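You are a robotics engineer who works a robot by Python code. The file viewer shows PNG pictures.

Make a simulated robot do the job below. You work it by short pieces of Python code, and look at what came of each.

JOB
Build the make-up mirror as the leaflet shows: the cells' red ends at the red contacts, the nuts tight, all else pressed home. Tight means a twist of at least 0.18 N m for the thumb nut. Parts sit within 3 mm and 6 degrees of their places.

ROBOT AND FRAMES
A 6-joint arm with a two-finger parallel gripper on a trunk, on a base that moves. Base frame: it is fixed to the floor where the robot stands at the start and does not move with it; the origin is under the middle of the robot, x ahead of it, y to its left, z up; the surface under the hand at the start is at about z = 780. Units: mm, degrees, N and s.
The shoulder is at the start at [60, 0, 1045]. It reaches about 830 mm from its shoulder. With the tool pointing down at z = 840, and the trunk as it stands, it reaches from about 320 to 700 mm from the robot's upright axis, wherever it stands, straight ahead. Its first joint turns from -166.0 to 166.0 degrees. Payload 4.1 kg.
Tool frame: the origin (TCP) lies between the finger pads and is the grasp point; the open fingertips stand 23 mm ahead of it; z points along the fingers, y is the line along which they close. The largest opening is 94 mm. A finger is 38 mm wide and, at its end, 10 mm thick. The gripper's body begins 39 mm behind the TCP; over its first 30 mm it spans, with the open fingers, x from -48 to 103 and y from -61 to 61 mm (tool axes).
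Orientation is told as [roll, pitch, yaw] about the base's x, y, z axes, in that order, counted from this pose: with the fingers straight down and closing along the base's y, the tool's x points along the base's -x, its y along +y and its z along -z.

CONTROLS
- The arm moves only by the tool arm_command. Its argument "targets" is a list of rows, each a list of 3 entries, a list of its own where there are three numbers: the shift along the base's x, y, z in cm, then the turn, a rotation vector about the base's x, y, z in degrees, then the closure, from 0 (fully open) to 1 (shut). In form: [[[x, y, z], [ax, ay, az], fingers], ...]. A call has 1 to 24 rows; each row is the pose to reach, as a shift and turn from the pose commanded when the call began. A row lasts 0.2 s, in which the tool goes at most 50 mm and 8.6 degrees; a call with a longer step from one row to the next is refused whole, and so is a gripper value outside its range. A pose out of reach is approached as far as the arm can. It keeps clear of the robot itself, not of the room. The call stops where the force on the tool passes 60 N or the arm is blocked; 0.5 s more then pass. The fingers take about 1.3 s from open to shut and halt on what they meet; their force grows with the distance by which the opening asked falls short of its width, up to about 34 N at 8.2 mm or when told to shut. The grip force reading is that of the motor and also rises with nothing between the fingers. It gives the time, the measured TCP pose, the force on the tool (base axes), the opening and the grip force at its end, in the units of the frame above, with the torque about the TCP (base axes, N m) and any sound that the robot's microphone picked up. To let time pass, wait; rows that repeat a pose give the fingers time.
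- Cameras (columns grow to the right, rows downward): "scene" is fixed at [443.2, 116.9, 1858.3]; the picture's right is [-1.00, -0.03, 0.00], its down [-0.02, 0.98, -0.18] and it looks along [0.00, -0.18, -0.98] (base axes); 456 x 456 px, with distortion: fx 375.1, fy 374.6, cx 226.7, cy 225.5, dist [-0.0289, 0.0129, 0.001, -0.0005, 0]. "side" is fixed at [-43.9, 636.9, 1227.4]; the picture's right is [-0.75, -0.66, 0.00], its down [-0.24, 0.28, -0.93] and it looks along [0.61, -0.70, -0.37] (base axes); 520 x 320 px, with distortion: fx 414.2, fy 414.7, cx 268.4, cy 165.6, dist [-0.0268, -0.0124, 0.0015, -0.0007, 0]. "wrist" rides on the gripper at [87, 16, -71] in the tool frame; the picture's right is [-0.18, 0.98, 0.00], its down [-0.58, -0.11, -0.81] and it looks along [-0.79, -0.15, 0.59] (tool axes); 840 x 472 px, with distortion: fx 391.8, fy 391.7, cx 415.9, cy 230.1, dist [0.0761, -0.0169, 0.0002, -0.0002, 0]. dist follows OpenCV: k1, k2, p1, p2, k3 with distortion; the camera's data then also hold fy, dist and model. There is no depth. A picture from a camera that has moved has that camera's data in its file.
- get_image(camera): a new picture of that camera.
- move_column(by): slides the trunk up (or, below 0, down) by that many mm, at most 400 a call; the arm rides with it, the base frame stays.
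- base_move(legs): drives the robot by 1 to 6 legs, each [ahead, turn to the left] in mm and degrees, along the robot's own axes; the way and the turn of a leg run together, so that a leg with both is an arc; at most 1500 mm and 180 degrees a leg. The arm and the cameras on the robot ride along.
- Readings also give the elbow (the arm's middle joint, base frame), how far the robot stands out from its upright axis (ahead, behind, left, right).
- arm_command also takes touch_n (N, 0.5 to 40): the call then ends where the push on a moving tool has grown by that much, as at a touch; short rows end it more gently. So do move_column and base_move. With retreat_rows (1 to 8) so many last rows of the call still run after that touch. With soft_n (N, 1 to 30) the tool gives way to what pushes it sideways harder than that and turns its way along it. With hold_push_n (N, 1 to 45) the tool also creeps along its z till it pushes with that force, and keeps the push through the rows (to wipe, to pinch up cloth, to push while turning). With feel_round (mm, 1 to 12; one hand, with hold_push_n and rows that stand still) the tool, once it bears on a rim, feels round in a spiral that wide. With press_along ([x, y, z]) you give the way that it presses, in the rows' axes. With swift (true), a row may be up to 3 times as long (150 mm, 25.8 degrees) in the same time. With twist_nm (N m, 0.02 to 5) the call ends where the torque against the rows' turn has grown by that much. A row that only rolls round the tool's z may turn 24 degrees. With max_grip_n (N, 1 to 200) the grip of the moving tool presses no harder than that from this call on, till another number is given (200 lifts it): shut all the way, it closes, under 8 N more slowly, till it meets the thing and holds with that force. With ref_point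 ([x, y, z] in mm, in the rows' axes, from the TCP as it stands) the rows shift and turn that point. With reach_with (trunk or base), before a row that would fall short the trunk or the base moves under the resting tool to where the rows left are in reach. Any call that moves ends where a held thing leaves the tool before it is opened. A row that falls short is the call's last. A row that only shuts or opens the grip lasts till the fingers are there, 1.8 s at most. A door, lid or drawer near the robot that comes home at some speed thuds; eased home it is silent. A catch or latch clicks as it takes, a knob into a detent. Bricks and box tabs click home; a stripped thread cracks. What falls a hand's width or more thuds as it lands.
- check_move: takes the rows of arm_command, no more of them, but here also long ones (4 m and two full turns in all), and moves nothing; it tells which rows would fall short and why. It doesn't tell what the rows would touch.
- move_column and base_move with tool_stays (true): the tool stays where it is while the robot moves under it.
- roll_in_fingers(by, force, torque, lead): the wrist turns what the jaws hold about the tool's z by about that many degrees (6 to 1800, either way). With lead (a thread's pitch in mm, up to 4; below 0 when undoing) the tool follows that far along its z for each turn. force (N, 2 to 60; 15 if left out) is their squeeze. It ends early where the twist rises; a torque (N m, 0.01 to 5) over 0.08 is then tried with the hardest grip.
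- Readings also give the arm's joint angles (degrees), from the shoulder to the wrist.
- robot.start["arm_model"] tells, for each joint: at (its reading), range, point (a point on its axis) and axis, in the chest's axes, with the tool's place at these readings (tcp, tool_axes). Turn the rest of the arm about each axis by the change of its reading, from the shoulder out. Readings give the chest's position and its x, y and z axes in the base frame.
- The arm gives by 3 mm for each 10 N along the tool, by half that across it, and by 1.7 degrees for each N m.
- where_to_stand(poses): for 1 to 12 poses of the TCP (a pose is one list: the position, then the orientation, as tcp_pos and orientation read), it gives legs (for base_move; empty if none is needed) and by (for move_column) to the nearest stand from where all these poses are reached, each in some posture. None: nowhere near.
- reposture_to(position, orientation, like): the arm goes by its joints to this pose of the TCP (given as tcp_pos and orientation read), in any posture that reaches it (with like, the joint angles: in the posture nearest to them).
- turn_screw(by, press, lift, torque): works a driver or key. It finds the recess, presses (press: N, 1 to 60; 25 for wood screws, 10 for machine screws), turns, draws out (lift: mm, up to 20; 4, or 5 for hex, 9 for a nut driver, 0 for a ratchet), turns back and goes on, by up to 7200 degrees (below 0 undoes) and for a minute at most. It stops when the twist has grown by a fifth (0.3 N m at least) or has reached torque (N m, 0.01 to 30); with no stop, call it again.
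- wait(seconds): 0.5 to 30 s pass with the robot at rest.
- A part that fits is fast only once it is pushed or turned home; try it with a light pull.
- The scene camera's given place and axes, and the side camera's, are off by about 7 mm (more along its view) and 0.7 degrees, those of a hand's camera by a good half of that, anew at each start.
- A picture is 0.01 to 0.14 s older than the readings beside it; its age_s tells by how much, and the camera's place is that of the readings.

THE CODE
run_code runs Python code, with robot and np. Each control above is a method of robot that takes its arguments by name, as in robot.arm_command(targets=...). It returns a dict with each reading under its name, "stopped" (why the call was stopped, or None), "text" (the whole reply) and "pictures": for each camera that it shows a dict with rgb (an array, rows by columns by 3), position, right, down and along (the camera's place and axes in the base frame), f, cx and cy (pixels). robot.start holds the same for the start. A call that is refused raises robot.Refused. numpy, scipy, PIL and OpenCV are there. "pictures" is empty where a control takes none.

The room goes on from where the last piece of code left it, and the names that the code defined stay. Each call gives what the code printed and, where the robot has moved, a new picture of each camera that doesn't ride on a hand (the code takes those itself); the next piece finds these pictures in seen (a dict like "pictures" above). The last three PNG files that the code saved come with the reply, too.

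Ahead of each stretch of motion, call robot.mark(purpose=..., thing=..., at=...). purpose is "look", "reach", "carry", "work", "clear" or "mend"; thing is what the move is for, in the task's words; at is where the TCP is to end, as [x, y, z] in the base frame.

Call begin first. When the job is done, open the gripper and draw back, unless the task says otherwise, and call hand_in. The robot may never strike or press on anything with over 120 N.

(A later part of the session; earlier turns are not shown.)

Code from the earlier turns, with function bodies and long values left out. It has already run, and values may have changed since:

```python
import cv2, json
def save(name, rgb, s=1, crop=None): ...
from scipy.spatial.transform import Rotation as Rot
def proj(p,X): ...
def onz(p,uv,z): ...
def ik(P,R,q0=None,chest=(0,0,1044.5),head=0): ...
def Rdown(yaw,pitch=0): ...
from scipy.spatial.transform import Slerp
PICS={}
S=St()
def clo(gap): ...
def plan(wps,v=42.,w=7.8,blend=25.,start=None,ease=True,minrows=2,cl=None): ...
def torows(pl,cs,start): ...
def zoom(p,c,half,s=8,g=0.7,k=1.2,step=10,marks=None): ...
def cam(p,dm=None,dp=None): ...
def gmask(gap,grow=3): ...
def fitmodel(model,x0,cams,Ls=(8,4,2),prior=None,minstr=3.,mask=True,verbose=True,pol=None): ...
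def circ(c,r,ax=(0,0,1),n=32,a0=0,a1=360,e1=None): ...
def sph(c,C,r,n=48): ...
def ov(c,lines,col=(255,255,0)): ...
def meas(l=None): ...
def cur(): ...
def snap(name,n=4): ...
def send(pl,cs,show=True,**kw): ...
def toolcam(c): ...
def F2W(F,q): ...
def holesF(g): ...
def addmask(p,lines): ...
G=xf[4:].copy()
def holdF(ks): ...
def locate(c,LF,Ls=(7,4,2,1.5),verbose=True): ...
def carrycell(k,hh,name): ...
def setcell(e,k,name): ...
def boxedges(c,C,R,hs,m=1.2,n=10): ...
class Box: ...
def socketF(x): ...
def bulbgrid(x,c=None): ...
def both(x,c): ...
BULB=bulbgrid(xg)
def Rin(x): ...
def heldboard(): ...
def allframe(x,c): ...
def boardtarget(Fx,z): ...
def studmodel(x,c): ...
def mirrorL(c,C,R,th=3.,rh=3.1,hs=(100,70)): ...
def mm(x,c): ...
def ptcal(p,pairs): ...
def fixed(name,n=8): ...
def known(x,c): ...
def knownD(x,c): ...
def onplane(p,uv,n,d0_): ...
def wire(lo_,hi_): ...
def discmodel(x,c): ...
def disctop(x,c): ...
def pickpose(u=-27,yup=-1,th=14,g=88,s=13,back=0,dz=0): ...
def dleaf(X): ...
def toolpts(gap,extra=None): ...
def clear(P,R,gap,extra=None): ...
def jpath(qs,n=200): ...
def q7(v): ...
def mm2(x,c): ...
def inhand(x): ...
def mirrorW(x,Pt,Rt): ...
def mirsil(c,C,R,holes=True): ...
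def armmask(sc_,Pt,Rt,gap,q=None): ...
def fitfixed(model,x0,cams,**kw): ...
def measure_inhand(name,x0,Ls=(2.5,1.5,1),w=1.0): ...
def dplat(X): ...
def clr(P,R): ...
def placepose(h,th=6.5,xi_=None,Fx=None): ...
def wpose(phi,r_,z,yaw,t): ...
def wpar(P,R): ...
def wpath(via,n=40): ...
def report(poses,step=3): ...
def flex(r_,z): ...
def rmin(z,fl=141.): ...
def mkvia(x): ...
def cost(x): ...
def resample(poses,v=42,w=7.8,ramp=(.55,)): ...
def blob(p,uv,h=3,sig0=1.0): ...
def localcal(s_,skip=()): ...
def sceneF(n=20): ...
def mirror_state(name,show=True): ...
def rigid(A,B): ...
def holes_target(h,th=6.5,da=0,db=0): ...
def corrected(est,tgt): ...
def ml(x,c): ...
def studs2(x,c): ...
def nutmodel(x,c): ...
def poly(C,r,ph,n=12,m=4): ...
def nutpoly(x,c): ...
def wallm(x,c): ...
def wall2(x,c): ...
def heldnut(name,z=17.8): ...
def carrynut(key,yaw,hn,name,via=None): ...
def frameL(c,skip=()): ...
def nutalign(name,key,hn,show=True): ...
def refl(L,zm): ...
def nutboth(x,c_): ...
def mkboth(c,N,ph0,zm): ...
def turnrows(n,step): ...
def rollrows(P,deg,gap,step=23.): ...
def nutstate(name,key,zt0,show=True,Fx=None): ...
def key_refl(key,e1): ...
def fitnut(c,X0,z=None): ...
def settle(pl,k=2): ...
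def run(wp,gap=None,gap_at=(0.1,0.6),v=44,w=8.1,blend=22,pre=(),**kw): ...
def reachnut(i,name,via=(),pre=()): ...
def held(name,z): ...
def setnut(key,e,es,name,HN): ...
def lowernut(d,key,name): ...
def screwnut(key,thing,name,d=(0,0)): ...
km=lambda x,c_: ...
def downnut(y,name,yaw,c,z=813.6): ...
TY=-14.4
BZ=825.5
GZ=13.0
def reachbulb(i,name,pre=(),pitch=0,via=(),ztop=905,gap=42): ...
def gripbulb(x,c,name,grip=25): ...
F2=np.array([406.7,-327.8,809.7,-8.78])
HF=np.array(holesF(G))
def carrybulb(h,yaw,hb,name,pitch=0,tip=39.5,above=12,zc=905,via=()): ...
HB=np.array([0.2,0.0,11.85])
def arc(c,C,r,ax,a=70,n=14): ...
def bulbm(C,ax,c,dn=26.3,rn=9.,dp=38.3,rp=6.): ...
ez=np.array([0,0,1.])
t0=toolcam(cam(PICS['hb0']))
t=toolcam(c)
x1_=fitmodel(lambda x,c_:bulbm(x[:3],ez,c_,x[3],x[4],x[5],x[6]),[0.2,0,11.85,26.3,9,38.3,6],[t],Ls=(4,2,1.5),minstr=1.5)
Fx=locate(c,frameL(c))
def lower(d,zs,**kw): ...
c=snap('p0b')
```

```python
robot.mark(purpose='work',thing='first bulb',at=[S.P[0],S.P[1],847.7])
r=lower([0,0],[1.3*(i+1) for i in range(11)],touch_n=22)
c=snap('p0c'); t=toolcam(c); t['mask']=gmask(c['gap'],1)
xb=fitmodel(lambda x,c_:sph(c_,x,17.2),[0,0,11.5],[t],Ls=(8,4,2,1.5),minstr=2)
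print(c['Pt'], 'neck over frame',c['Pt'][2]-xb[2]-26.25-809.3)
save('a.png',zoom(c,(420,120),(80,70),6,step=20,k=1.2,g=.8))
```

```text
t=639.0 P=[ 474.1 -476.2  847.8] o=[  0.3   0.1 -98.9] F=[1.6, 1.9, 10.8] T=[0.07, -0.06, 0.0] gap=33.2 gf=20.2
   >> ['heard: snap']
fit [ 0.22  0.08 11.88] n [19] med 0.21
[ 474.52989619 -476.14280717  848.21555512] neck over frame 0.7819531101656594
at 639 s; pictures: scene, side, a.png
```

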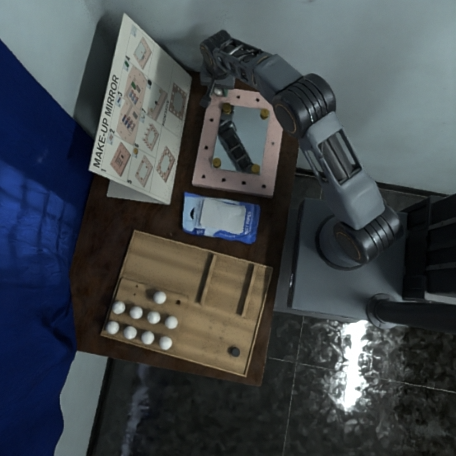

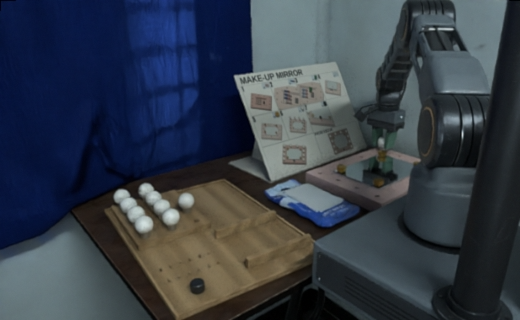

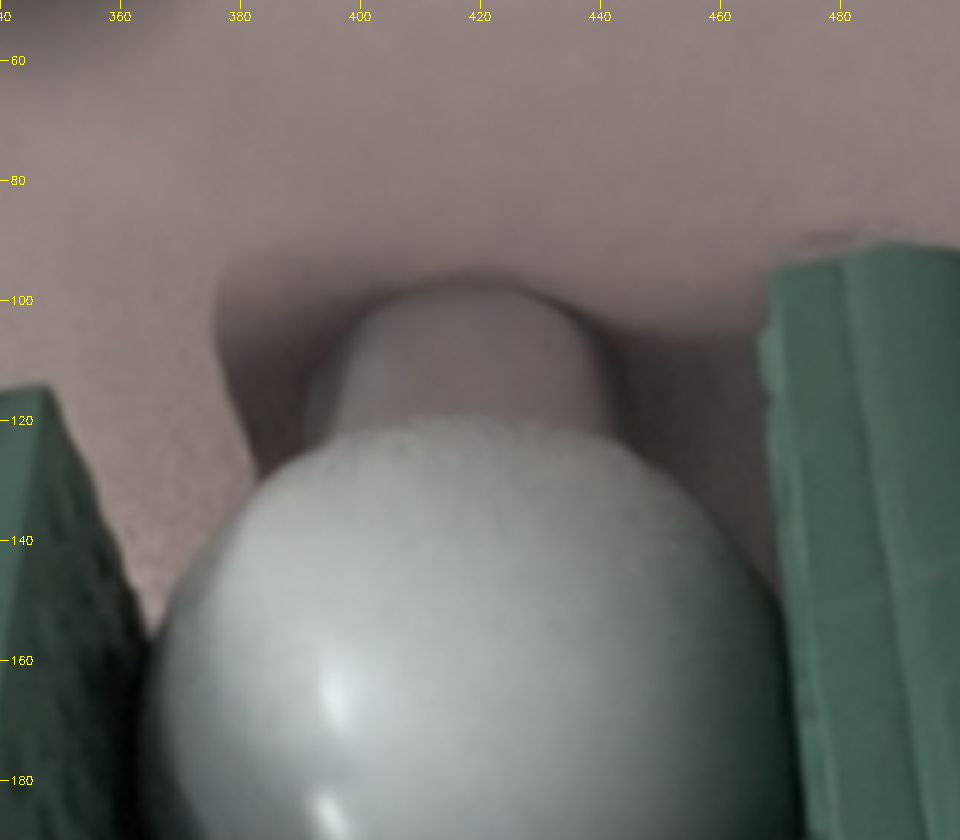

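```python
ORD=['first','second','third','fourth','fifth','sixth','seventh','eighth','ninth','tenth']
def letgo(thing,gap=42):
    Pm=meas()[0]; P1=np.r_[(S.P[:2]+Pm[:2])/2,Pm[2]-0.8]
    robot.mark(purpose='clear',thing=thing,at=[float(v) for v in P1])
    return send([(P1,S.R,0),(P1,S.R,0)],[clo(gap-3.5),clo(gap)])
def fitbulb(c,i,show=True):
    x=fitmodel(lambda x,c_:sph(c_,[x[0],x[1],BZ],x[2]),[*BULB[i][:2],17.2],[c],Ls=(10,5,2.5,1.5),minstr=2,prior=lambda x:[(x[2]-17.2)*5])
    print('offset',(x[:2]-BULB[i][:2]).round(2),'cmd-meas',(S.P-c['Pt']).round(2))
    if show: save('a.png',zoom(c,(420,120),(230,120),2,step=20,k=1.0,g=1.0,marks=[ov(c,sph(c,[x[0],x[1],BZ],x[2]))]))
    ok=fitmodel.n[0]>=18 and fitmodel.med<0.35 and np.linalg.norm(x[:2]-BULB[i][:2])<4.5
    return x,ok
def heldbulb(c):
    t=toolcam(c); t['mask']=gmask(c['gap'],1)
    return fitmodel(lambda x,c_:sph(c_,x,17.2),[0,0,GZ],[t],Ls=(8,4,2,1.5),minstr=2)
def bulbalign(name,h,hb,pitch=0,placed=()):
    c=cam(PICS[name]); t=toolcam(c); t['mask']=gmask(c['gap'],1); a0=Rdown(0,pitch).T@[0,0,-1]
    def axf(x): a=a0+[x[3],x[4],0]; return a/np.linalg.norm(a)
    m=lambda x,c_:bulbm(x[:3],axf(x),c_,26.25,9.3,36.83,5.74)
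    x=fitmodel(m,[*hb,0,0],[t],Ls=(5,3,1.5),minstr=1.5,verbose=False); n1,m1=fitmodel.n[0],fitmodel.med; ax=axf(x)
    addmask(PICS[name],sph(t,x[:3],17.5)+[circ(x[:3]+ax*26,9.5),circ(x[:3]+ax*38,6.5)])
    mk=PICS[name]['mask']
    for j in placed:
        C=F2W(F2,[HF[j][0],HF[j][1],26.3]); ls=sph(c,C,19)+[circ(C-[0,0,26.3],11)]
        if (C-c['position'])@c['along']>25:
            uv=proj(c,np.concatenate(ls))
            if np.isfinite(uv).all() and abs(uv).max()<3000: cv2.fillConvexPoly(mk,cv2.convexHull(uv.round().astype(np.int32)),1)
    c=cam(PICS[name]); c['mask']=mk; Fx=locate(c,frameL(c,skip=placed),verbose=False); n2,m2=fitmodel.n[0],fitmodel.med
    H0=F2W(Fx,HF[h])
    hx=fitmodel(lambda x,c_:[circ([x[0],x[1],Fx[2]],6.2,n=30)],H0[:2],[c],Ls=(4,2,1.5),verbose=False); n3,m3=fitmodel.n[0],fitmodel.med
    tip=c['Pt']+c['Rt']@(x[:3]+ax*36.83); e=hx-tip[:2]; aw=c['Rt']@ax
    print('bulb',x[:3].round(2),'lean',np.degrees(aw[:2]).round(1),(n1,round(m1,2)),'frame',Fx.round(2),(n2,round(m2,2)),'hole-frame',(hx-H0[:2]).round(2),(n3,round(m3,2)))
    print('e',e.round(2),'tip over frame %.1f'%(tip[2]-Fx[2]),'cmd-meas',(S.P-c['Pt']).round(2))
    save('b.png',zoom(c,(420,125),(170,115),3,step=20,k=1.2,g=.8,marks=[ov(t,m(x,t)),ov(c,locate.lines,(255,0,0))]))
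    ok=n1>=30 and m1<.4 and n3>=10 and m3<.3 and np.linalg.norm(hx-H0[:2])<.8 and np.linalg.norm(e)<4 and np.linalg.norm(np.degrees(aw[:2]))<4
    return dict(e=e,h=tip[2]-Fx[2],ok=ok,Fx=Fx,x=x,ax=ax,cm=S.P-c['Pt'],Pt=c['Pt'],Rt=c['Rt'])
def fetch(k,i,h,yaw,pitch=0,placed=(),ztop=892):
    name=ORD[k]+' bulb'
    c=reachbulb(i,name,pitch=pitch,ztop=ztop); x,ok=fitbulb(c,i)
    if not ok: print('STOP: bulb fit'); return None
    c=gripbulb(x,c,'hb%d'%i); hb=heldbulb(c)
    if not (31<S.r['finger_gap']<35.5 and np.linalg.norm(hb-[0,0,GZ])<4): print('STOP: grip'); return None
    carrybulb(h,yaw,hb,name,pitch=pitch,tip=36.8,above=12)
    snap('p%d'%i); return bulbalign('p%d'%i,h,hb,pitch,placed)
PLACED=[4]
letgo('first bulb')
A=fetch(1,1,5,-98.8,placed=PLACED)
```

```text
t=639.8 P=[ 473.9 -476.6  849.7] o=[  0.1  -0.  -98.9] F=[-0.1, -0.8, -0.3] T=[-0.04, -0.01, 0.01] gap=42.5 gf=0.2
t=644.1 P=[624.9 142.5 876.8] o=[ -0.1  -0.1 -14.7] F=[0.1, 0.3, 0.6] T=[-0.02, 0.03, 0.01] gap=42.5 gf=0.0
fit [626.05 143.95  17.17] n [32] med 0.09
offset [0.67 0.55] cmd-meas [ 0.15  0.63 -2.41]
t=647.0 P=[625.1 143.8 839.7] o=[ -0.1  -0.1 -14.7] F=[-1.0, -0.7, 0.5] T=[-0.02, 0.03, 0.03] gap=33.4 gf=19.0
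fit [-0.02  0.08 14.37] n [23] med 0.12
clear [ 91.  30. 226.  39.  -0.] 22
t=651.9 P=[ 413.6 -465.8  875. ] o=[ -0.1  -0.1 -98.9] F=[0.6, 0.3, -0.2] T=[-0.02, 0.01, 0.0] gap=33.4 gf=18.5
bulb [ 0.17  0.1  14.26] lean [-0.1 -0.3] (50, 0.08) frame [ 405.86 -328.71  809.76   -8.7 ] (66, 0.08) hole-frame [-0.01 -0.02] (13, 0.1)
e [ 0.91 -0.96] tip over frame 14.3 cmd-meas [ 1.54 -0.05 -2.32]
at 652 s; pictures: scene, side, a.png, b.png
```

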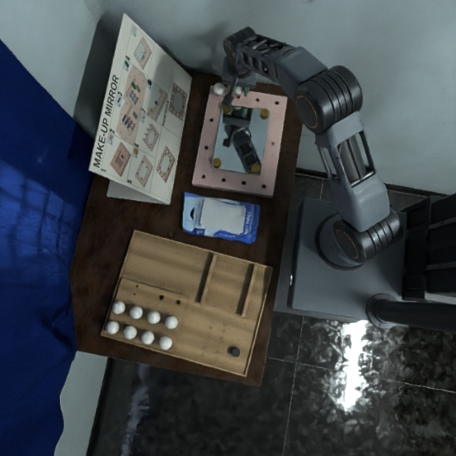

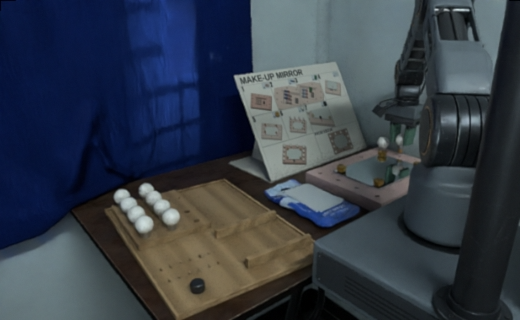

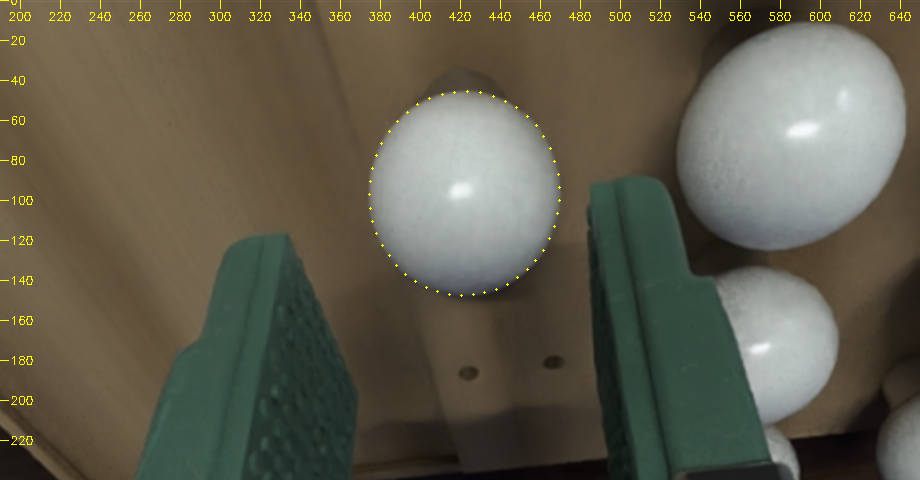

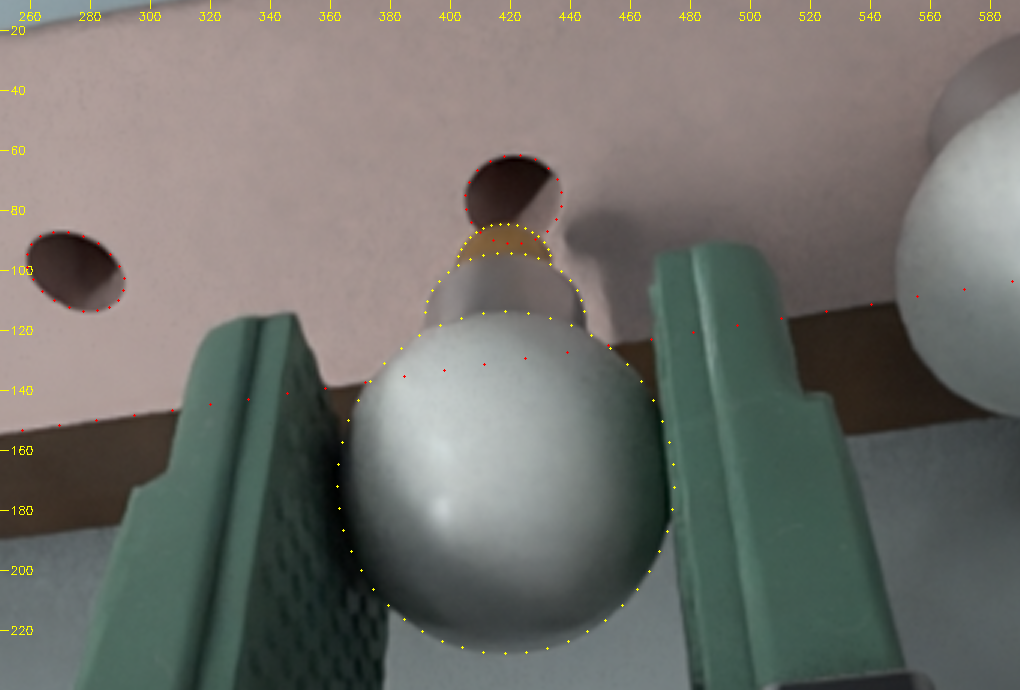

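```python
def insert(A,k,tag):
    name=ORD[k]+' bulb'; d=A['e']-0.4*A['cm'][:2]; h=A['h']; zin=A['Pt'][2]-h      # TCP height with the tip at the frame's top
    zs=list(np.linspace(0,h-2,4)[1:])+[h-2+1.8*(i+1) for i in range(6)]
    r=lower(d,zs,touch_n=4); dep=zin-meas()[0][2]; print('entered by %.1f'%dep)
    snapd='snap' in r['text']
    if dep<2.2:
        c=snap(tag+'x'); save('c.png',zoom(c,(420,120),(80,70),6,step=20,k=1.2,g=.8)); return False
    robot.mark(purpose='work',thing=name,at=[float(S.P[0]),float(S.P[1]),float(zin-10.6)])
    L=10.6-dep+7.5; n=int(np.ceil(L/1.5))
    r=lower([0,0],np.linspace(0,L,n+1)[1:],touch_n=22); snapd|='snap' in r['text']
    c=snap(tag); t=toolcam(c); t['mask']=gmask(c['gap'],1)
    xb=fitmodel(lambda x,c_:sph(c_,x,17.2),A['x'][:3],[t],Ls=(8,4,2,1.5),minstr=2,verbose=False)
    nk=(c['Pt']+c['Rt']@xb)[2]-26.25-A['Fx'][2]; print('snap',snapd,'slid',(xb-A['x'][:3]).round(2),'neck over frame %.2f'%nk)
    save('c.png',zoom(c,(420,120),(80,70),4,step=20,k=1.2,g=.8))
    return snapd and nk<1.6
print(A['ok']); ok=insert(A,1,'q1')
```

```text
True
t=654.0 P=[ 414.8 -467.7  857.7] o=[ -0.1  -0.1 -98.9] F=[0.8, 0.3, -2.4] T=[-0.02, 0.01, 0.0] gap=33.4 gf=18.8
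   >> ["stopped in row 8: the force on the tool changed by as much as was asked; the commanded pose now lies on the row's line, as far along as the tool got"]
entered by 3.1
t=656.1 P=[ 414.  -467.7  850.7] o=[  0.1  -0.3 -98.9] F=[-2.3, 1.6, 15.8] T=[-0.03, 0.04, 0.01] gap=33.4 gf=19.0
   >> ['heard: snap']
snap True slid [ 0.41  0.05 -0.32] neck over frame 1.01
at 656 s; pictures: scene, side, c.png
```

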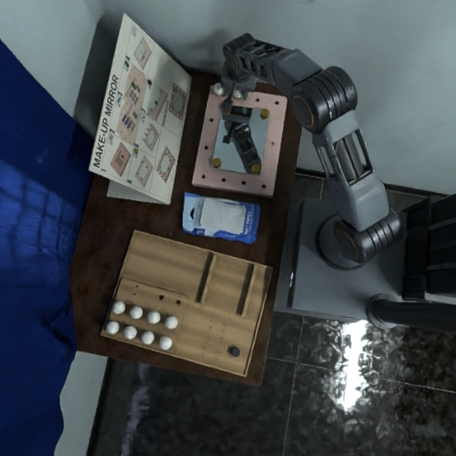

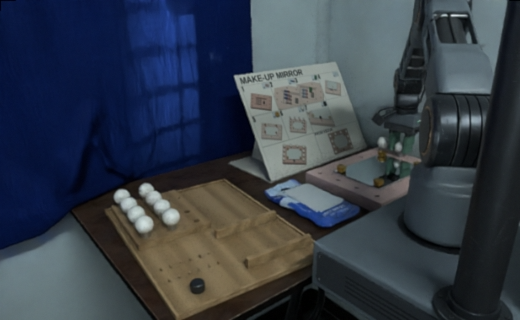

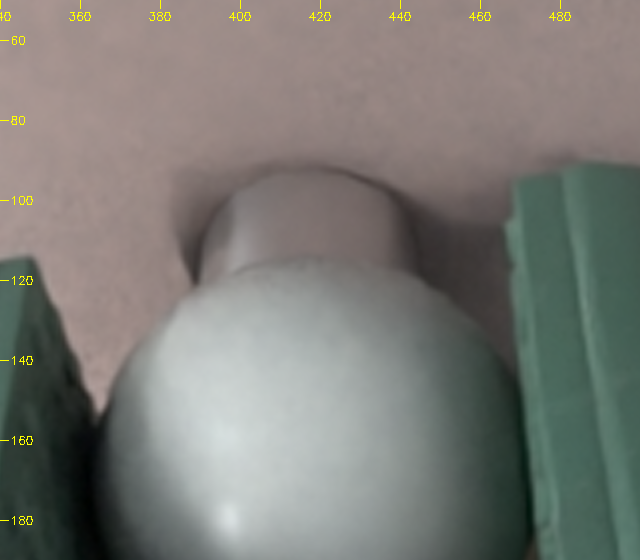

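```python
def cycle(k,i,h,yaw,pitch=0,ztop=892):
    global A
    letgo(ORD[k-1]+' bulb')
    A=fetch(k,i,h,yaw,pitch=pitch,placed=tuple(PLACED),ztop=ztop)
    if A is None or not A['ok']: print('STOP before insert'); return False
    ok=insert(A,k,'q%d'%i)
    if ok: PLACED.append(h)
    return ok
PLACED=[4,5]
print(cycle(2,2,6,-98.8))
```

```text
t=656.8 P=[ 413.3 -467.6  849.3] o=[ -0.    0.2 -98.9] F=[0.3, 0.1, 0.8] T=[-0.02, -0.01, -0.01] gap=42.4 gf=0.1
t=661.3 P=[590.  208.7 873.2] o=[ -0.2  -0.1 -14.8] F=[0.5, -0.8, 0.8] T=[-0.01, 0.01, 0.01] gap=42.4 gf=0.1
fit [589.92 208.98  17.13] n [36] med 0.09
offset [-0.75 -0.16] cmd-meas [1.07 0.8  1.21]
t=663.8 P=[589.8 209.1 837.4] o=[  0.2   0.1 -14.8] F=[0.1, -0.6, 0.5] T=[0.01, -0.02, -0.01] gap=33.1 gf=19.5
fit [-0.86  0.05 12.16] n [18] med 0.08
clear [140.  31. 173.  39.  -2.] 23
t=668.8 P=[ 356.1 -455.8  871. ] o=[  0.2  -0.1 -98.8] F=[0.1, -0.4, 0.4] T=[0.0, 0.0, 0.02] gap=33.1 gf=20.6
bulb [-0.67  0.02 12.06] lean [ 0.5 -0.4] (46, 0.11) frame [ 406.26 -328.6   809.76   -8.72] (43, 0.07) hole-frame [-0.01 -0.05] (13, 0.04)
e [-0.88 -0.82] tip over frame 12.2 cmd-meas [-0.19 -0.02 -0.18]
t=670.9 P=[ 355.5 -457.8  855.3] o=[  0.2  -0.1 -98.8] F=[0.2, 0.6, -3.0] T=[0.02, -0.04, 0.01] gap=33.1 gf=20.5
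   >> ["stopped in row 8: the force on the tool changed by as much as was asked; the commanded pose now lies on the row's line, as far along as the tool got"]
entered by 3.3
t=673.2 P=[ 354.5 -458.6  848.3] o=[  0.4  -0.4 -98.9] F=[0.6, 1.0, 13.9] T=[-0.03, 0.04, -0.01] gap=33.1 gf=20.1
   >> ['heard: snap']
snap True slid [ 0.12  0.1  -0.1 ] neck over frame 0.32
True
at 673 s; pictures: scene, side, a.png, b.png, c.png
```

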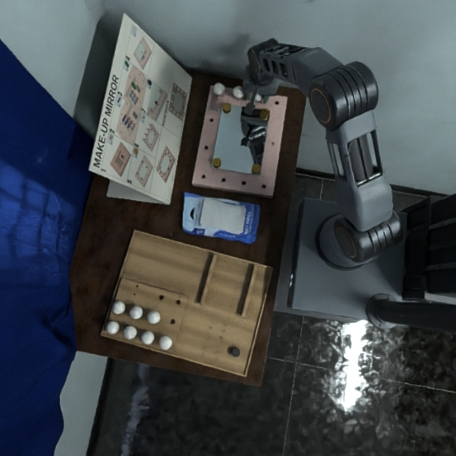

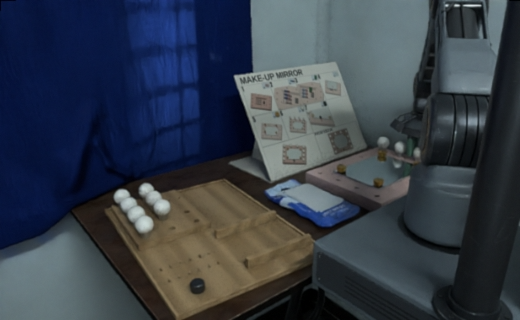

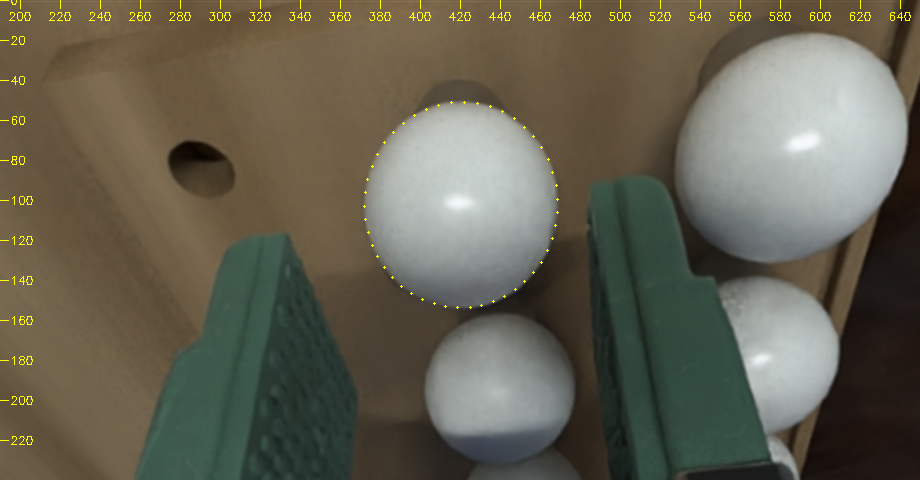

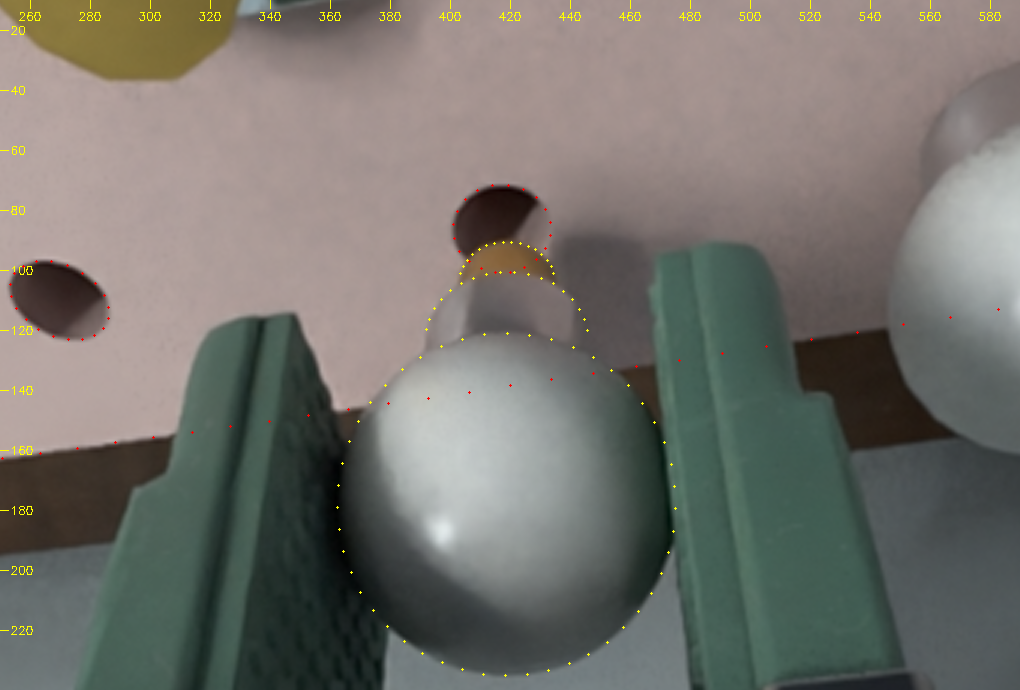

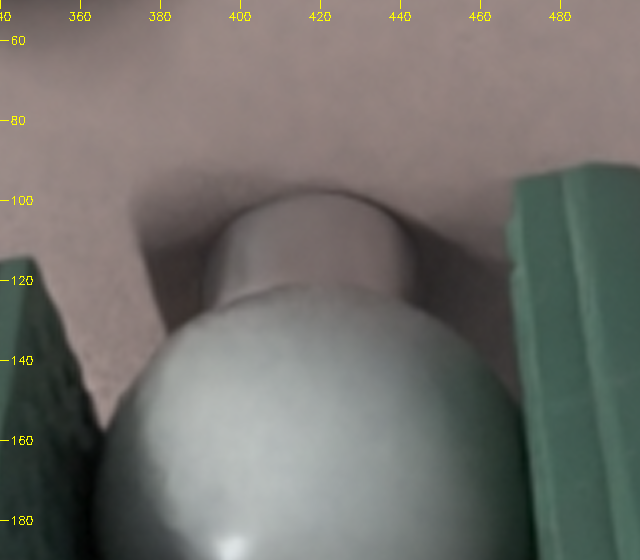

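```python
F2=np.array([406.2,-328.4,809.7,-8.73])
print(cycle(3,3,7,-98.8))
```

```text
t=673.9 P=[ 353.7 -457.5  848.5] o=[ -0.1   0.  -98.8] F=[-0.3, 0.2, 0.8] T=[0.01, -0.03, 0.01] gap=42.2 gf=0.1
t=678.3 P=[637.2 196.6 876.4] o=[  0.1   0.1 -14.7] F=[-0.8, 0.8, 0.2] T=[0.01, 0.04, 0.0] gap=42.2 gf=0.1
fit [638.62 196.56  17.26] n [35] med 0.16
offset [-0.44 -0.17] cmd-meas [ 1.69  0.24 -1.98]
t=681.1 P=[638.  196.5 839.9] o=[  0.    0.2 -14.8] F=[0.4, 0.0, 0.4] T=[0.01, -0.03, 0.02] gap=33.2 gf=19.8
fit [ 0.07  0.04 13.14] n [21] med 0.12
clear [137.  29. 144.  39.  -1.] 24
t=686.2 P=[ 294.7 -448.7  872.8] o=[ -0.3   0.1 -99. ] F=[-0.3, 0.6, -0.1] T=[-0.01, -0.01, -0.01] gap=33.2 gf=19.9
bulb [ 0.45  0.09 12.98] lean [-0.6 -0.8] (43, 0.11) frame [ 406.51 -328.2   809.78   -8.72] (21, 0.08) hole-frame [-0.   -0.02] (16, 0.14)
e [1.8  0.53] tip over frame 13.1 cmd-meas [ 1.11  0.23 -1.09]
t=688.4 P=[ 296.  -448.3  856.3] o=[ -0.2   0.  -99. ] F=[0.0, 0.3, -2.4] T=[0.06, -0.01, 0.04] gap=33.2 gf=19.8
   >> ["stopped in row 8: the force on the tool changed by as much as was asked; the commanded pose now lies on the row's line, as far along as the tool got"]
entered by 3.2
t=690.6 P=[ 296.5 -448.4  850. ] o=[ -0.3  -0.2 -99.2] F=[-3.2, 1.9, 14.4] T=[0.06, 0.14, 0.01] gap=33.2 gf=20.2
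   >> ['heard: snap']
snap True slid [-0.05  0.01  0.  ] neck over frame 0.87
True
at 691 s; pictures: scene, side, a.png, b.png, c.png
```

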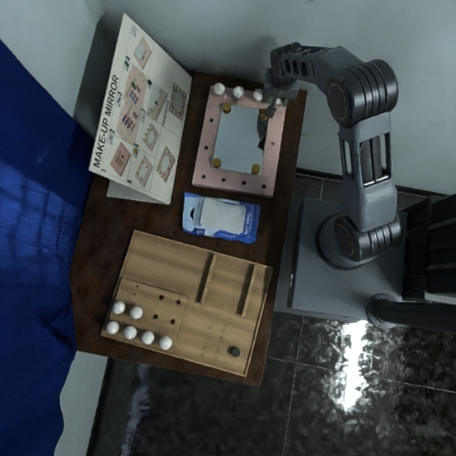

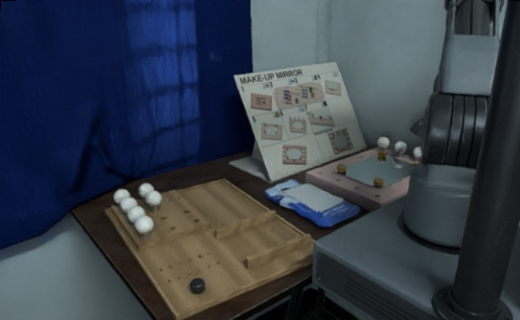

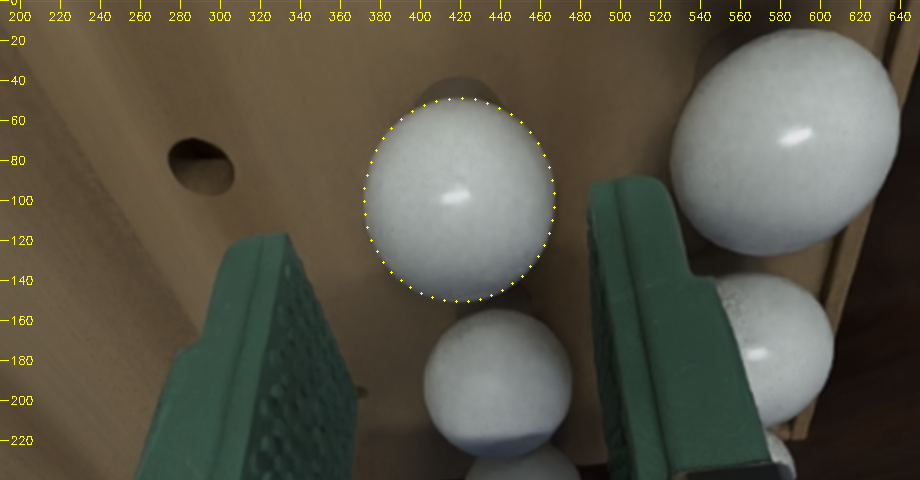

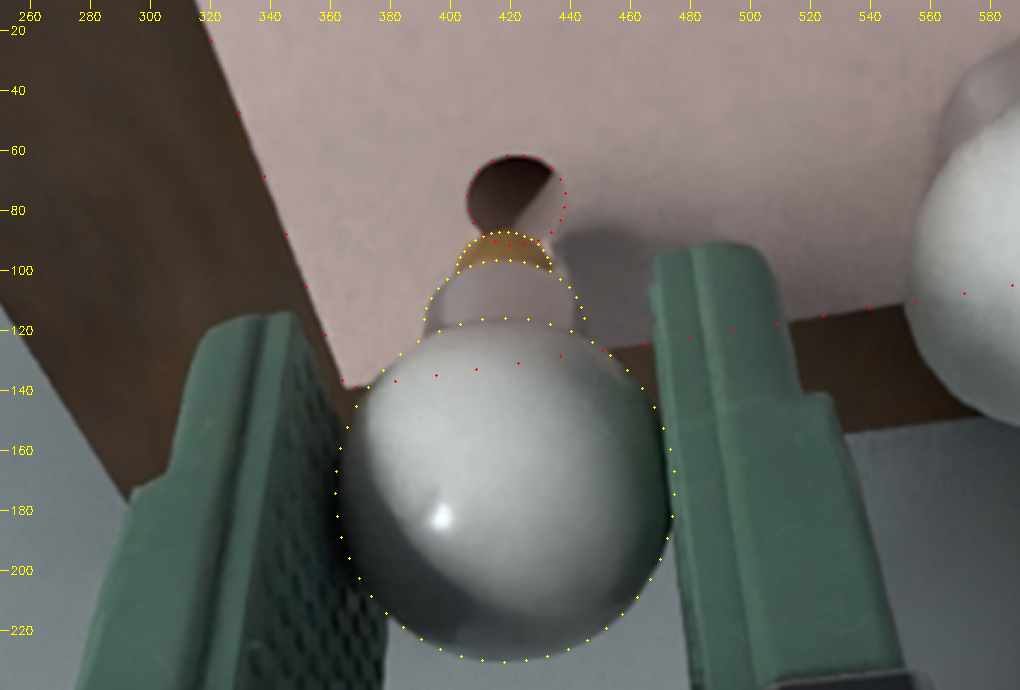

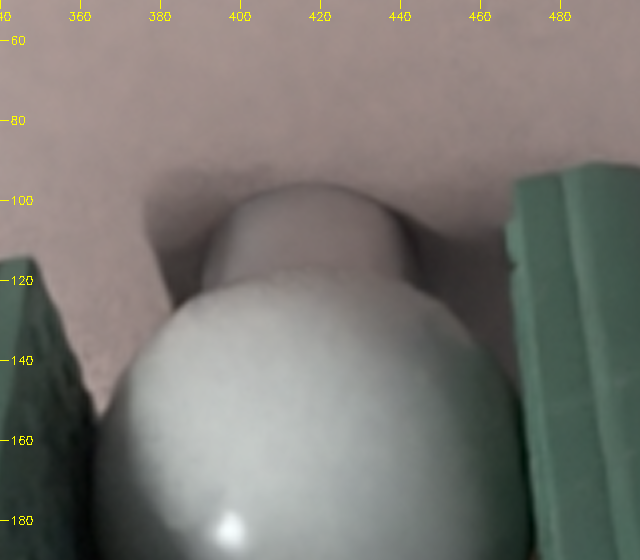

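```python
for i in (4,5,8,9):
    for p in (0,-6,-10,-14):
        R=Rdown(TY,p); G_=np.r_[BULB[i][:2],BZ]-R@[0,0,GZ]
        pl=[(np.array([600,0,900.]),R,0),(G_+[0,0,68],R,0),(G_+[0,0,36],R,0),(G_,R,0)]
        t=robot.check_move(targets=torows(pl,[S.c]*4,cur()))['text']
        l=S.r; q,err=ik(G_,R,q0=[-20,50,0,70,0,60,0],chest=np.array(l['chest position']),head=l['robot x, y, heading'][2])
        print(i,p,t[:200].replace('\n',' | '),q.round(0),round(err,1))
        if 'every row' in t and p<=-6: break
```

```text
4 0 every row is in reach [-27.  61.   0.  62.   0.  57.  34.] 0.0
4 -6 every row is in reach [-28.  57.   0.  69.  -5.  49.  38.] 0.0
5 0 every row is in reach [-25.  72.   0.  40.   0.  68.  31.] 0.0
5 -6 every row is in reach [-26.  67.   0.  50.  -4.  58.  34.] 0.0
8 0 every row is in reach [-32.  69.   0.  46.   0.  65.  38.] 0.0
8 -6 every row is in reach [-33.  64.   0.  55.  -5.  56.  41.] 0.0
9 0 would fall short: row 2, 3, 4 (row 2: the arm is stretched; short by 15.0 mm and 0.0 degrees; no clear posture reaches the last pose from here; it does with the base 100.0 mm ahead and 0.0 to the left [-29.  86.   0.  13.   0.  80.  35.] 10.4
9 -6 every row is in reach [-30.  80.   0.  25.  -4.  70.  37.] 0.0
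at 691 s; pictures: scene, side
```

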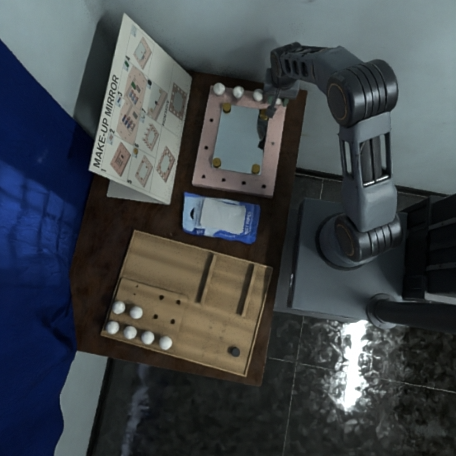

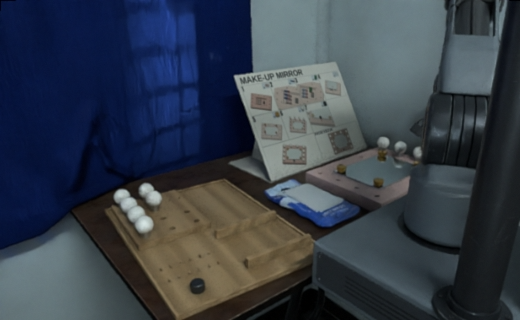

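```python
cs=fixed('scene'); cd=fixed('side')
print('table far corners',onz(cs,np.array([71,350.]),780).round(0),onz(cs,np.array([88,190.]),780).round(0))
print('floor-wall',onz(cs,np.array([85,455.]),0).round(0),onz(cs,np.array([103,365.]),0).round(0))
for z in (400,500,600,700,750):
    print(z,'scene',onz(cs,np.array([58,455.]),z)[:2].round(0),onz(cs,np.array([72,360.]),z)[:2].round(0),'side',onz(cd,np.array([2,249.]),z)[:2].round(0),onz(cd,np.array([72,214.]),z)[:2].round(0))
save('a.png',seen['scene']['rgb'],3,(0,200,200,456)); save('b.png',seen['side']['rgb'],3,(0,100,260,320))
```

```text
table far corners [874. 293. 780.] [ 862. -170.  780.]
floor-wall [1080.  880.    0.] [1023.  481.    0.]
400 scene [1042.  720.] [1017.  388.] side [1518.  317.] [1586.   23.]
500 scene [1001.  679.] [978. 370.] side [1330.  355.] [1390.   97.]
600 scene [960. 639.] [939. 352.] side [1143.  393.] [1195.  170.]
700 scene [919. 598.] [900. 334.] side [955. 431.] [999. 244.]
750 scene [899. 578.] [880. 325.] side [861. 450.] [901. 281.]
at 691 s; pictures: a.png, b.png
```

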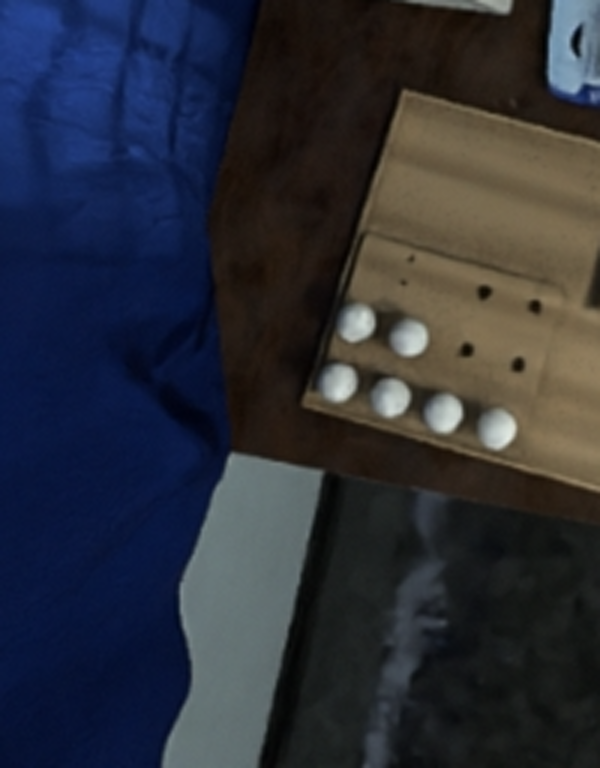

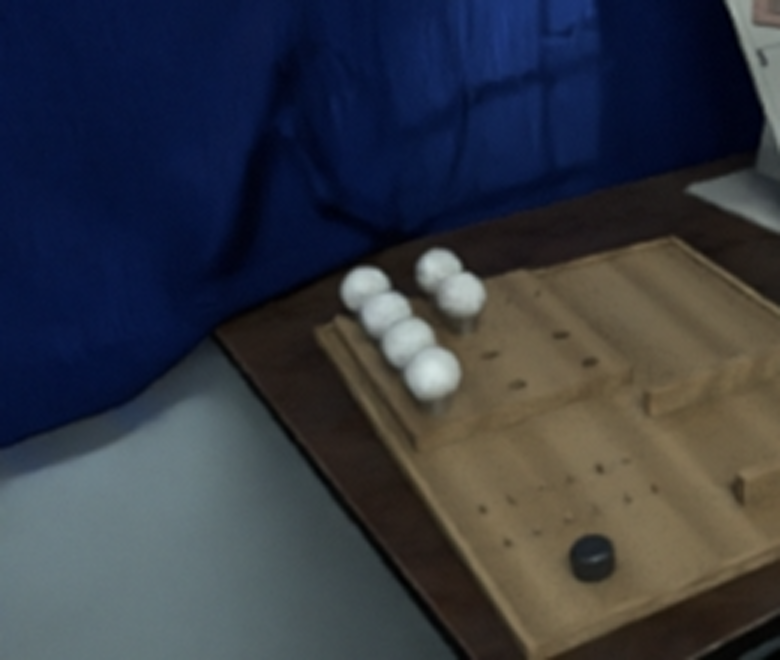

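```python
def locate(c,LF,Ls=(7,4,2,1.5),verbose=True):
    def m(x,c):
        Rt=Rot.from_rotvec(np.radians([x[4],x[5],0])).as_matrix(); o=c['Pt']
        return [(F2W(x[:4],l)-o)@Rt.T+o for l in LF]
    x=fitmodel(m,np.r_[F2,0,0],[c],Ls=Ls,prior=lambda x:np.r_[(x[:2]-F2[:2])*.15,(x[2]-F2[2])*.6,(x[3]-F2[3])/.3*.5,x[4:]/.1*.5],verbose=verbose)
    locate.lines=m(x,c); return x[:4]
print(cycle(4,4,9,-62))
```

```text
t=691.5 P=[ 297.2 -449.7  850.9] o=[  0.2  -0.1 -99. ] F=[0.3, 0.2, 0.2] T=[0.0, 0.0, 0.01] gap=42.2 gf=0.0
t=696.2 P=[686.8 182.7 875.1] o=[ -0.2   0.1 -14.5] F=[-0.1, 0.0, 0.0] T=[0.01, 0.03, 0.05] gap=42.2 gf=0.0
fit [687.41 183.97  17.13] n [36] med 0.17
offset [-0.04 -0.34] cmd-meas [ 1.08  1.23 -0.61]
t=698.6 P=[686.8 182.5 838.3] o=[ -0.2   0.1 -14.5] F=[-0.3, 0.5, -1.0] T=[0.02, -0.01, 0.01] gap=33.1 gf=22.0
fit [ 0.17  0.07 12.78] n [22] med 0.17
clear [ 54. 100. 234.  39.  -2.] 21
t=703.3 P=[ 494.8 -390.1  872.6] o=[ -0.    0.2 -61.9] F=[0.0, 0.3, 0.6] T=[-0.01, 0.0, 0.02] gap=33.1 gf=22.6
bulb [ 0.26  0.17 12.66] lean [ 0.8 -0.2] (44, 0.12) frame [ 405.81 -328.59  809.47   -8.74] (21, 0.07) hole-frame [ 0.03 -0.  ] (16, 0.15)
e [0.11 1.31] tip over frame 13.5 cmd-meas [ 0.99  1.56 -1.19]
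t=705.4 P=[ 495.6 -388.6  856. ] o=[ -0.    0.1 -61.9] F=[0.0, -0.3, -2.8] T=[-0.01, -0.02, 0.0] gap=33.1 gf=23.4
   >> ["stopped in row 8: the force on the tool changed by as much as was asked; the commanded pose now lies on the row's line, as far along as the tool got"]
entered by 3.0
t=707.7 P=[ 495.6 -389.2  849. ] o=[ -0.1   0.  -62. ] F=[-0.6, 1.4, 13.7] T=[0.07, 0.08, 0.01] gap=33.1 gf=22.9
   >> ['heard: snap']
snap True slid [ 0.03 -0.11 -0.02] neck over frame 0.81
True
at 708 s; pictures: scene, side, a.png, b.png, c.png
```

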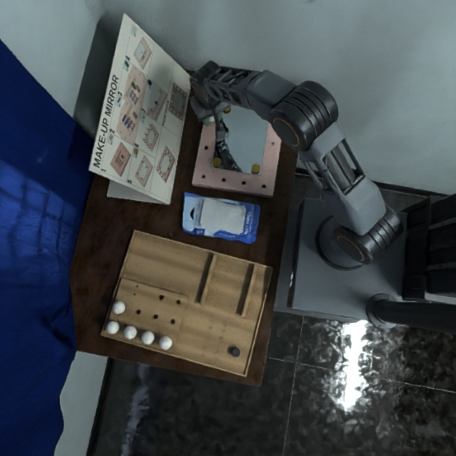

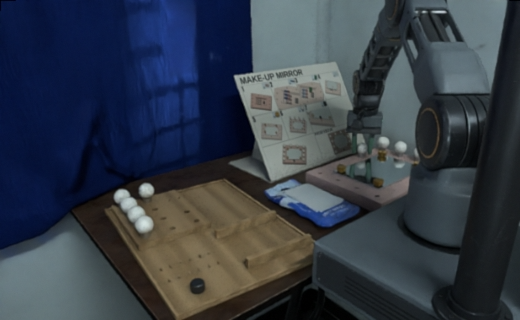

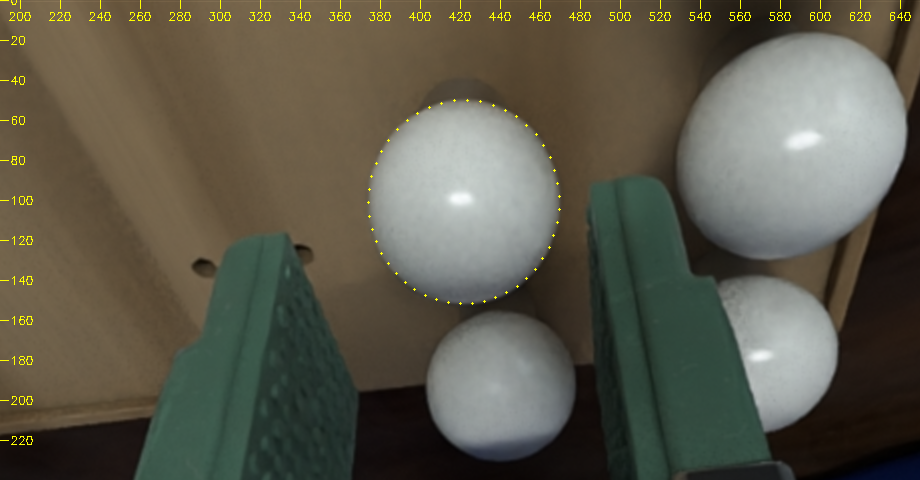

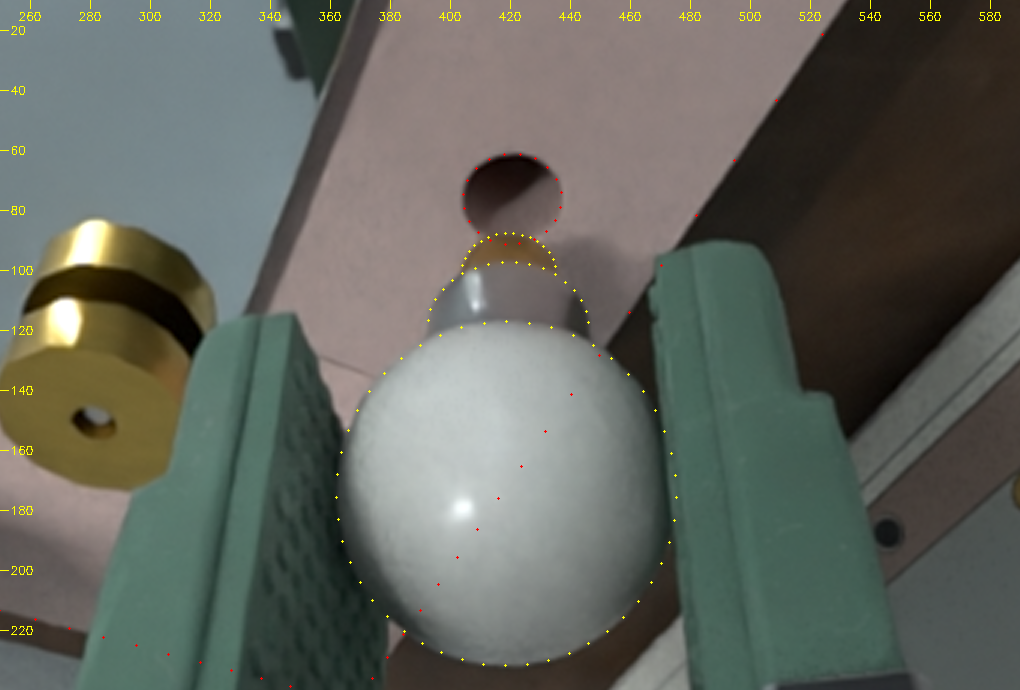

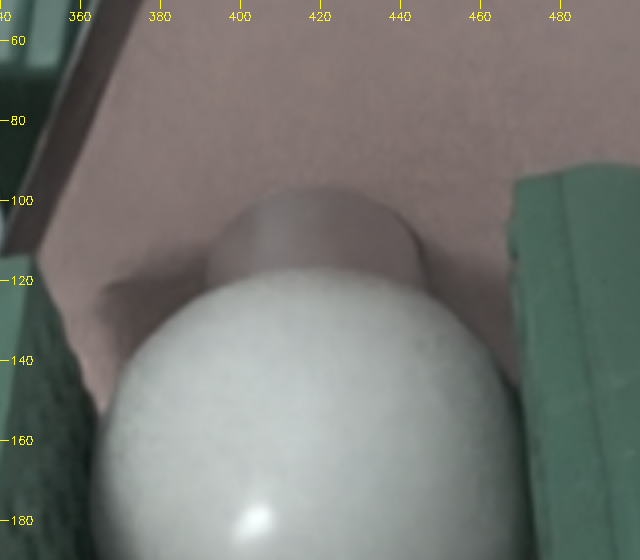

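```python
def midvia(Pa,Ra,Pb,Rb,xmax=572):
    f=(-105-Pa[1])/(Pb[1]-Pa[1]); M=Pa+(Pb-Pa)*f
    if M[0]<=xmax: return []
    return [(np.array([xmax,-105,M[2]]),Slerp([0,1],Rot.from_matrix([Ra,Rb]))(f).as_matrix())]
for i,h,yaw,p in ((5,8,-62,0),(6,0,-98.8,0),(7,1,-98.8,0),(8,2,-98.8,0),(9,3,-98.8,-10)):
    Pa=F2W(F2,HF[h]); Pa[2]=905; Ra=Rdown(yaw,p); Pb=np.r_[BULB[i][:2],905]; Rb=Rdown(TY,p)
    for v in ([],midvia(Pa,Ra,Pb,Rb)):
        print(i,h,len(v),np.min([clr(p_,r_) for p_,r_,_ in plan(v+[(Pb,Rb)],v=10,blend=22,start=(Pa,Ra))],0).round(0))
Pa=np.r_[S.P[:2],892]; Pb=np.r_[BULB[5][:2],906]; Rb=Rdown(TY)
for v in ([],midvia(Pa,S.R,Pb,Rb)): print('now',np.min([clr(p_,r_) for p_,r_,_ in plan(v+[(Pb,Rb)],v=10,blend=22,start=(Pa,S.R))],0).round(0))
```

```text
5 8 0 [ 42. 196. 245.  39.  58.]
5 8 1 [ 65. 196. 245.  39.  58.]
6 0 0 [ 93. 304. 235.  39.  58.]
6 0 0 [ 93. 304. 235.  39.  58.]
7 1 0 [121. 304. 199.  39.  58.]
7 1 0 [121. 304. 199.  39.  58.]
8 2 0 [140. 304. 142.  39.  58.]
8 2 0 [140. 304. 142.  39.  58.]
9 3 0 [157. 311.  84.  37.  55.]
9 3 0 [157. 311.  84.  37.  55.]
now [ 28. 106. 244.  40.  45.]
now [ 63. 106. 239.  40.  45.]
at 708 s; pictures: none, as the robot has not moved
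```

```python
def fetch(k,i,h,yaw,pitch=0,placed=(),ztop=892,zc=905):
    name=ORD[k]+' bulb'; Rb=Rdown(TY,pitch)
    v=midvia(np.r_[S.P[:2],ztop],S.R,np.r_[BULB[i][:2],906],Rb)
    c=reachbulb(i,name,pitch=pitch,ztop=ztop,via=v); x,ok=fitbulb(c,i)
    if not ok: print('STOP: bulb fit'); return None
    c=gripbulb(x,c,'hb%d'%i); hb=heldbulb(c)
    if not (31<S.r['finger_gap']<35.5 and np.linalg.norm(hb-[0,0,GZ])<4): print('STOP: grip'); return None
    Pa=F2W(F2,HF[h]); Pa[2]=zc
    v=midvia(np.r_[S.P[:2],zc],S.R,Pa,Rdown(yaw,pitch))
    carrybulb(h,yaw,hb,name,pitch=pitch,tip=36.8,above=12,via=v,zc=zc)
    snap('p%d'%i); return bulbalign('p%d'%i,h,hb,pitch,placed)
print(cycle(5,5,8,-62))
```

```text
t=708.5 P=[ 494.6 -389.4  849.8] o=[ -0.1   0.  -61.9] F=[-0.3, 0.3, 0.8] T=[0.02, -0.01, 0.03] gap=42.6 gf=0.1
t=712.5 P=[735.6 170.  875.7] o=[  0.1   0.  -14.6] F=[-0.1, -0.1, 0.4] T=[-0.02, 0.01, 0.02] gap=42.6 gf=0.1
fit [736.04 171.02  17.19] n [37] med 0.13
offset [ 0.19 -0.87] cmd-meas [ 0.27  1.73 -1.26]
t=715.0 P=[736.4 171.3 839.8] o=[  0.1  -0.  -14.6] F=[0.3, 0.0, 0.6] T=[-0.02, 0.0, 0.02] gap=33.1 gf=19.7
fit [ 0.51  0.13 14.05] n [21] med 0.08
clear [ 63. 190. 229.  39.  -0.] 19
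t=719.1 P=[ 507.8 -301.7  873.5] o=[ -0.3   0.1 -62. ] F=[0.6, -0.5, -0.2] T=[0.0, 0.01, -0.06] gap=33.1 gf=19.2
bulb [ 0.87  0.17 13.77] lean [-0.3 -0.4] (50, 0.17) frame [ 406.56 -328.59  809.85   -8.79] (20, 0.06) hole-frame [0.01 0.01] (15, 0.13)
e [2.61 1.51] tip over frame 13.1 cmd-meas [ 1.79  1.9  -1.01]
t=721.1 P=[ 510.7 -300.1  858.5] o=[ -0.4   0.1 -62.1] F=[-2.2, -0.8, -1.9] T=[-0.02, 0.15, 0.02] gap=33.1 gf=19.1
   >> ["stopped in row 8: the force on the tool changed by as much as was asked; the commanded pose now lies on the row's line, as far along as the tool got"]
entered by 2.0
False
at 721 s; pictures: scene, side, a.png, b.png, c.png
```

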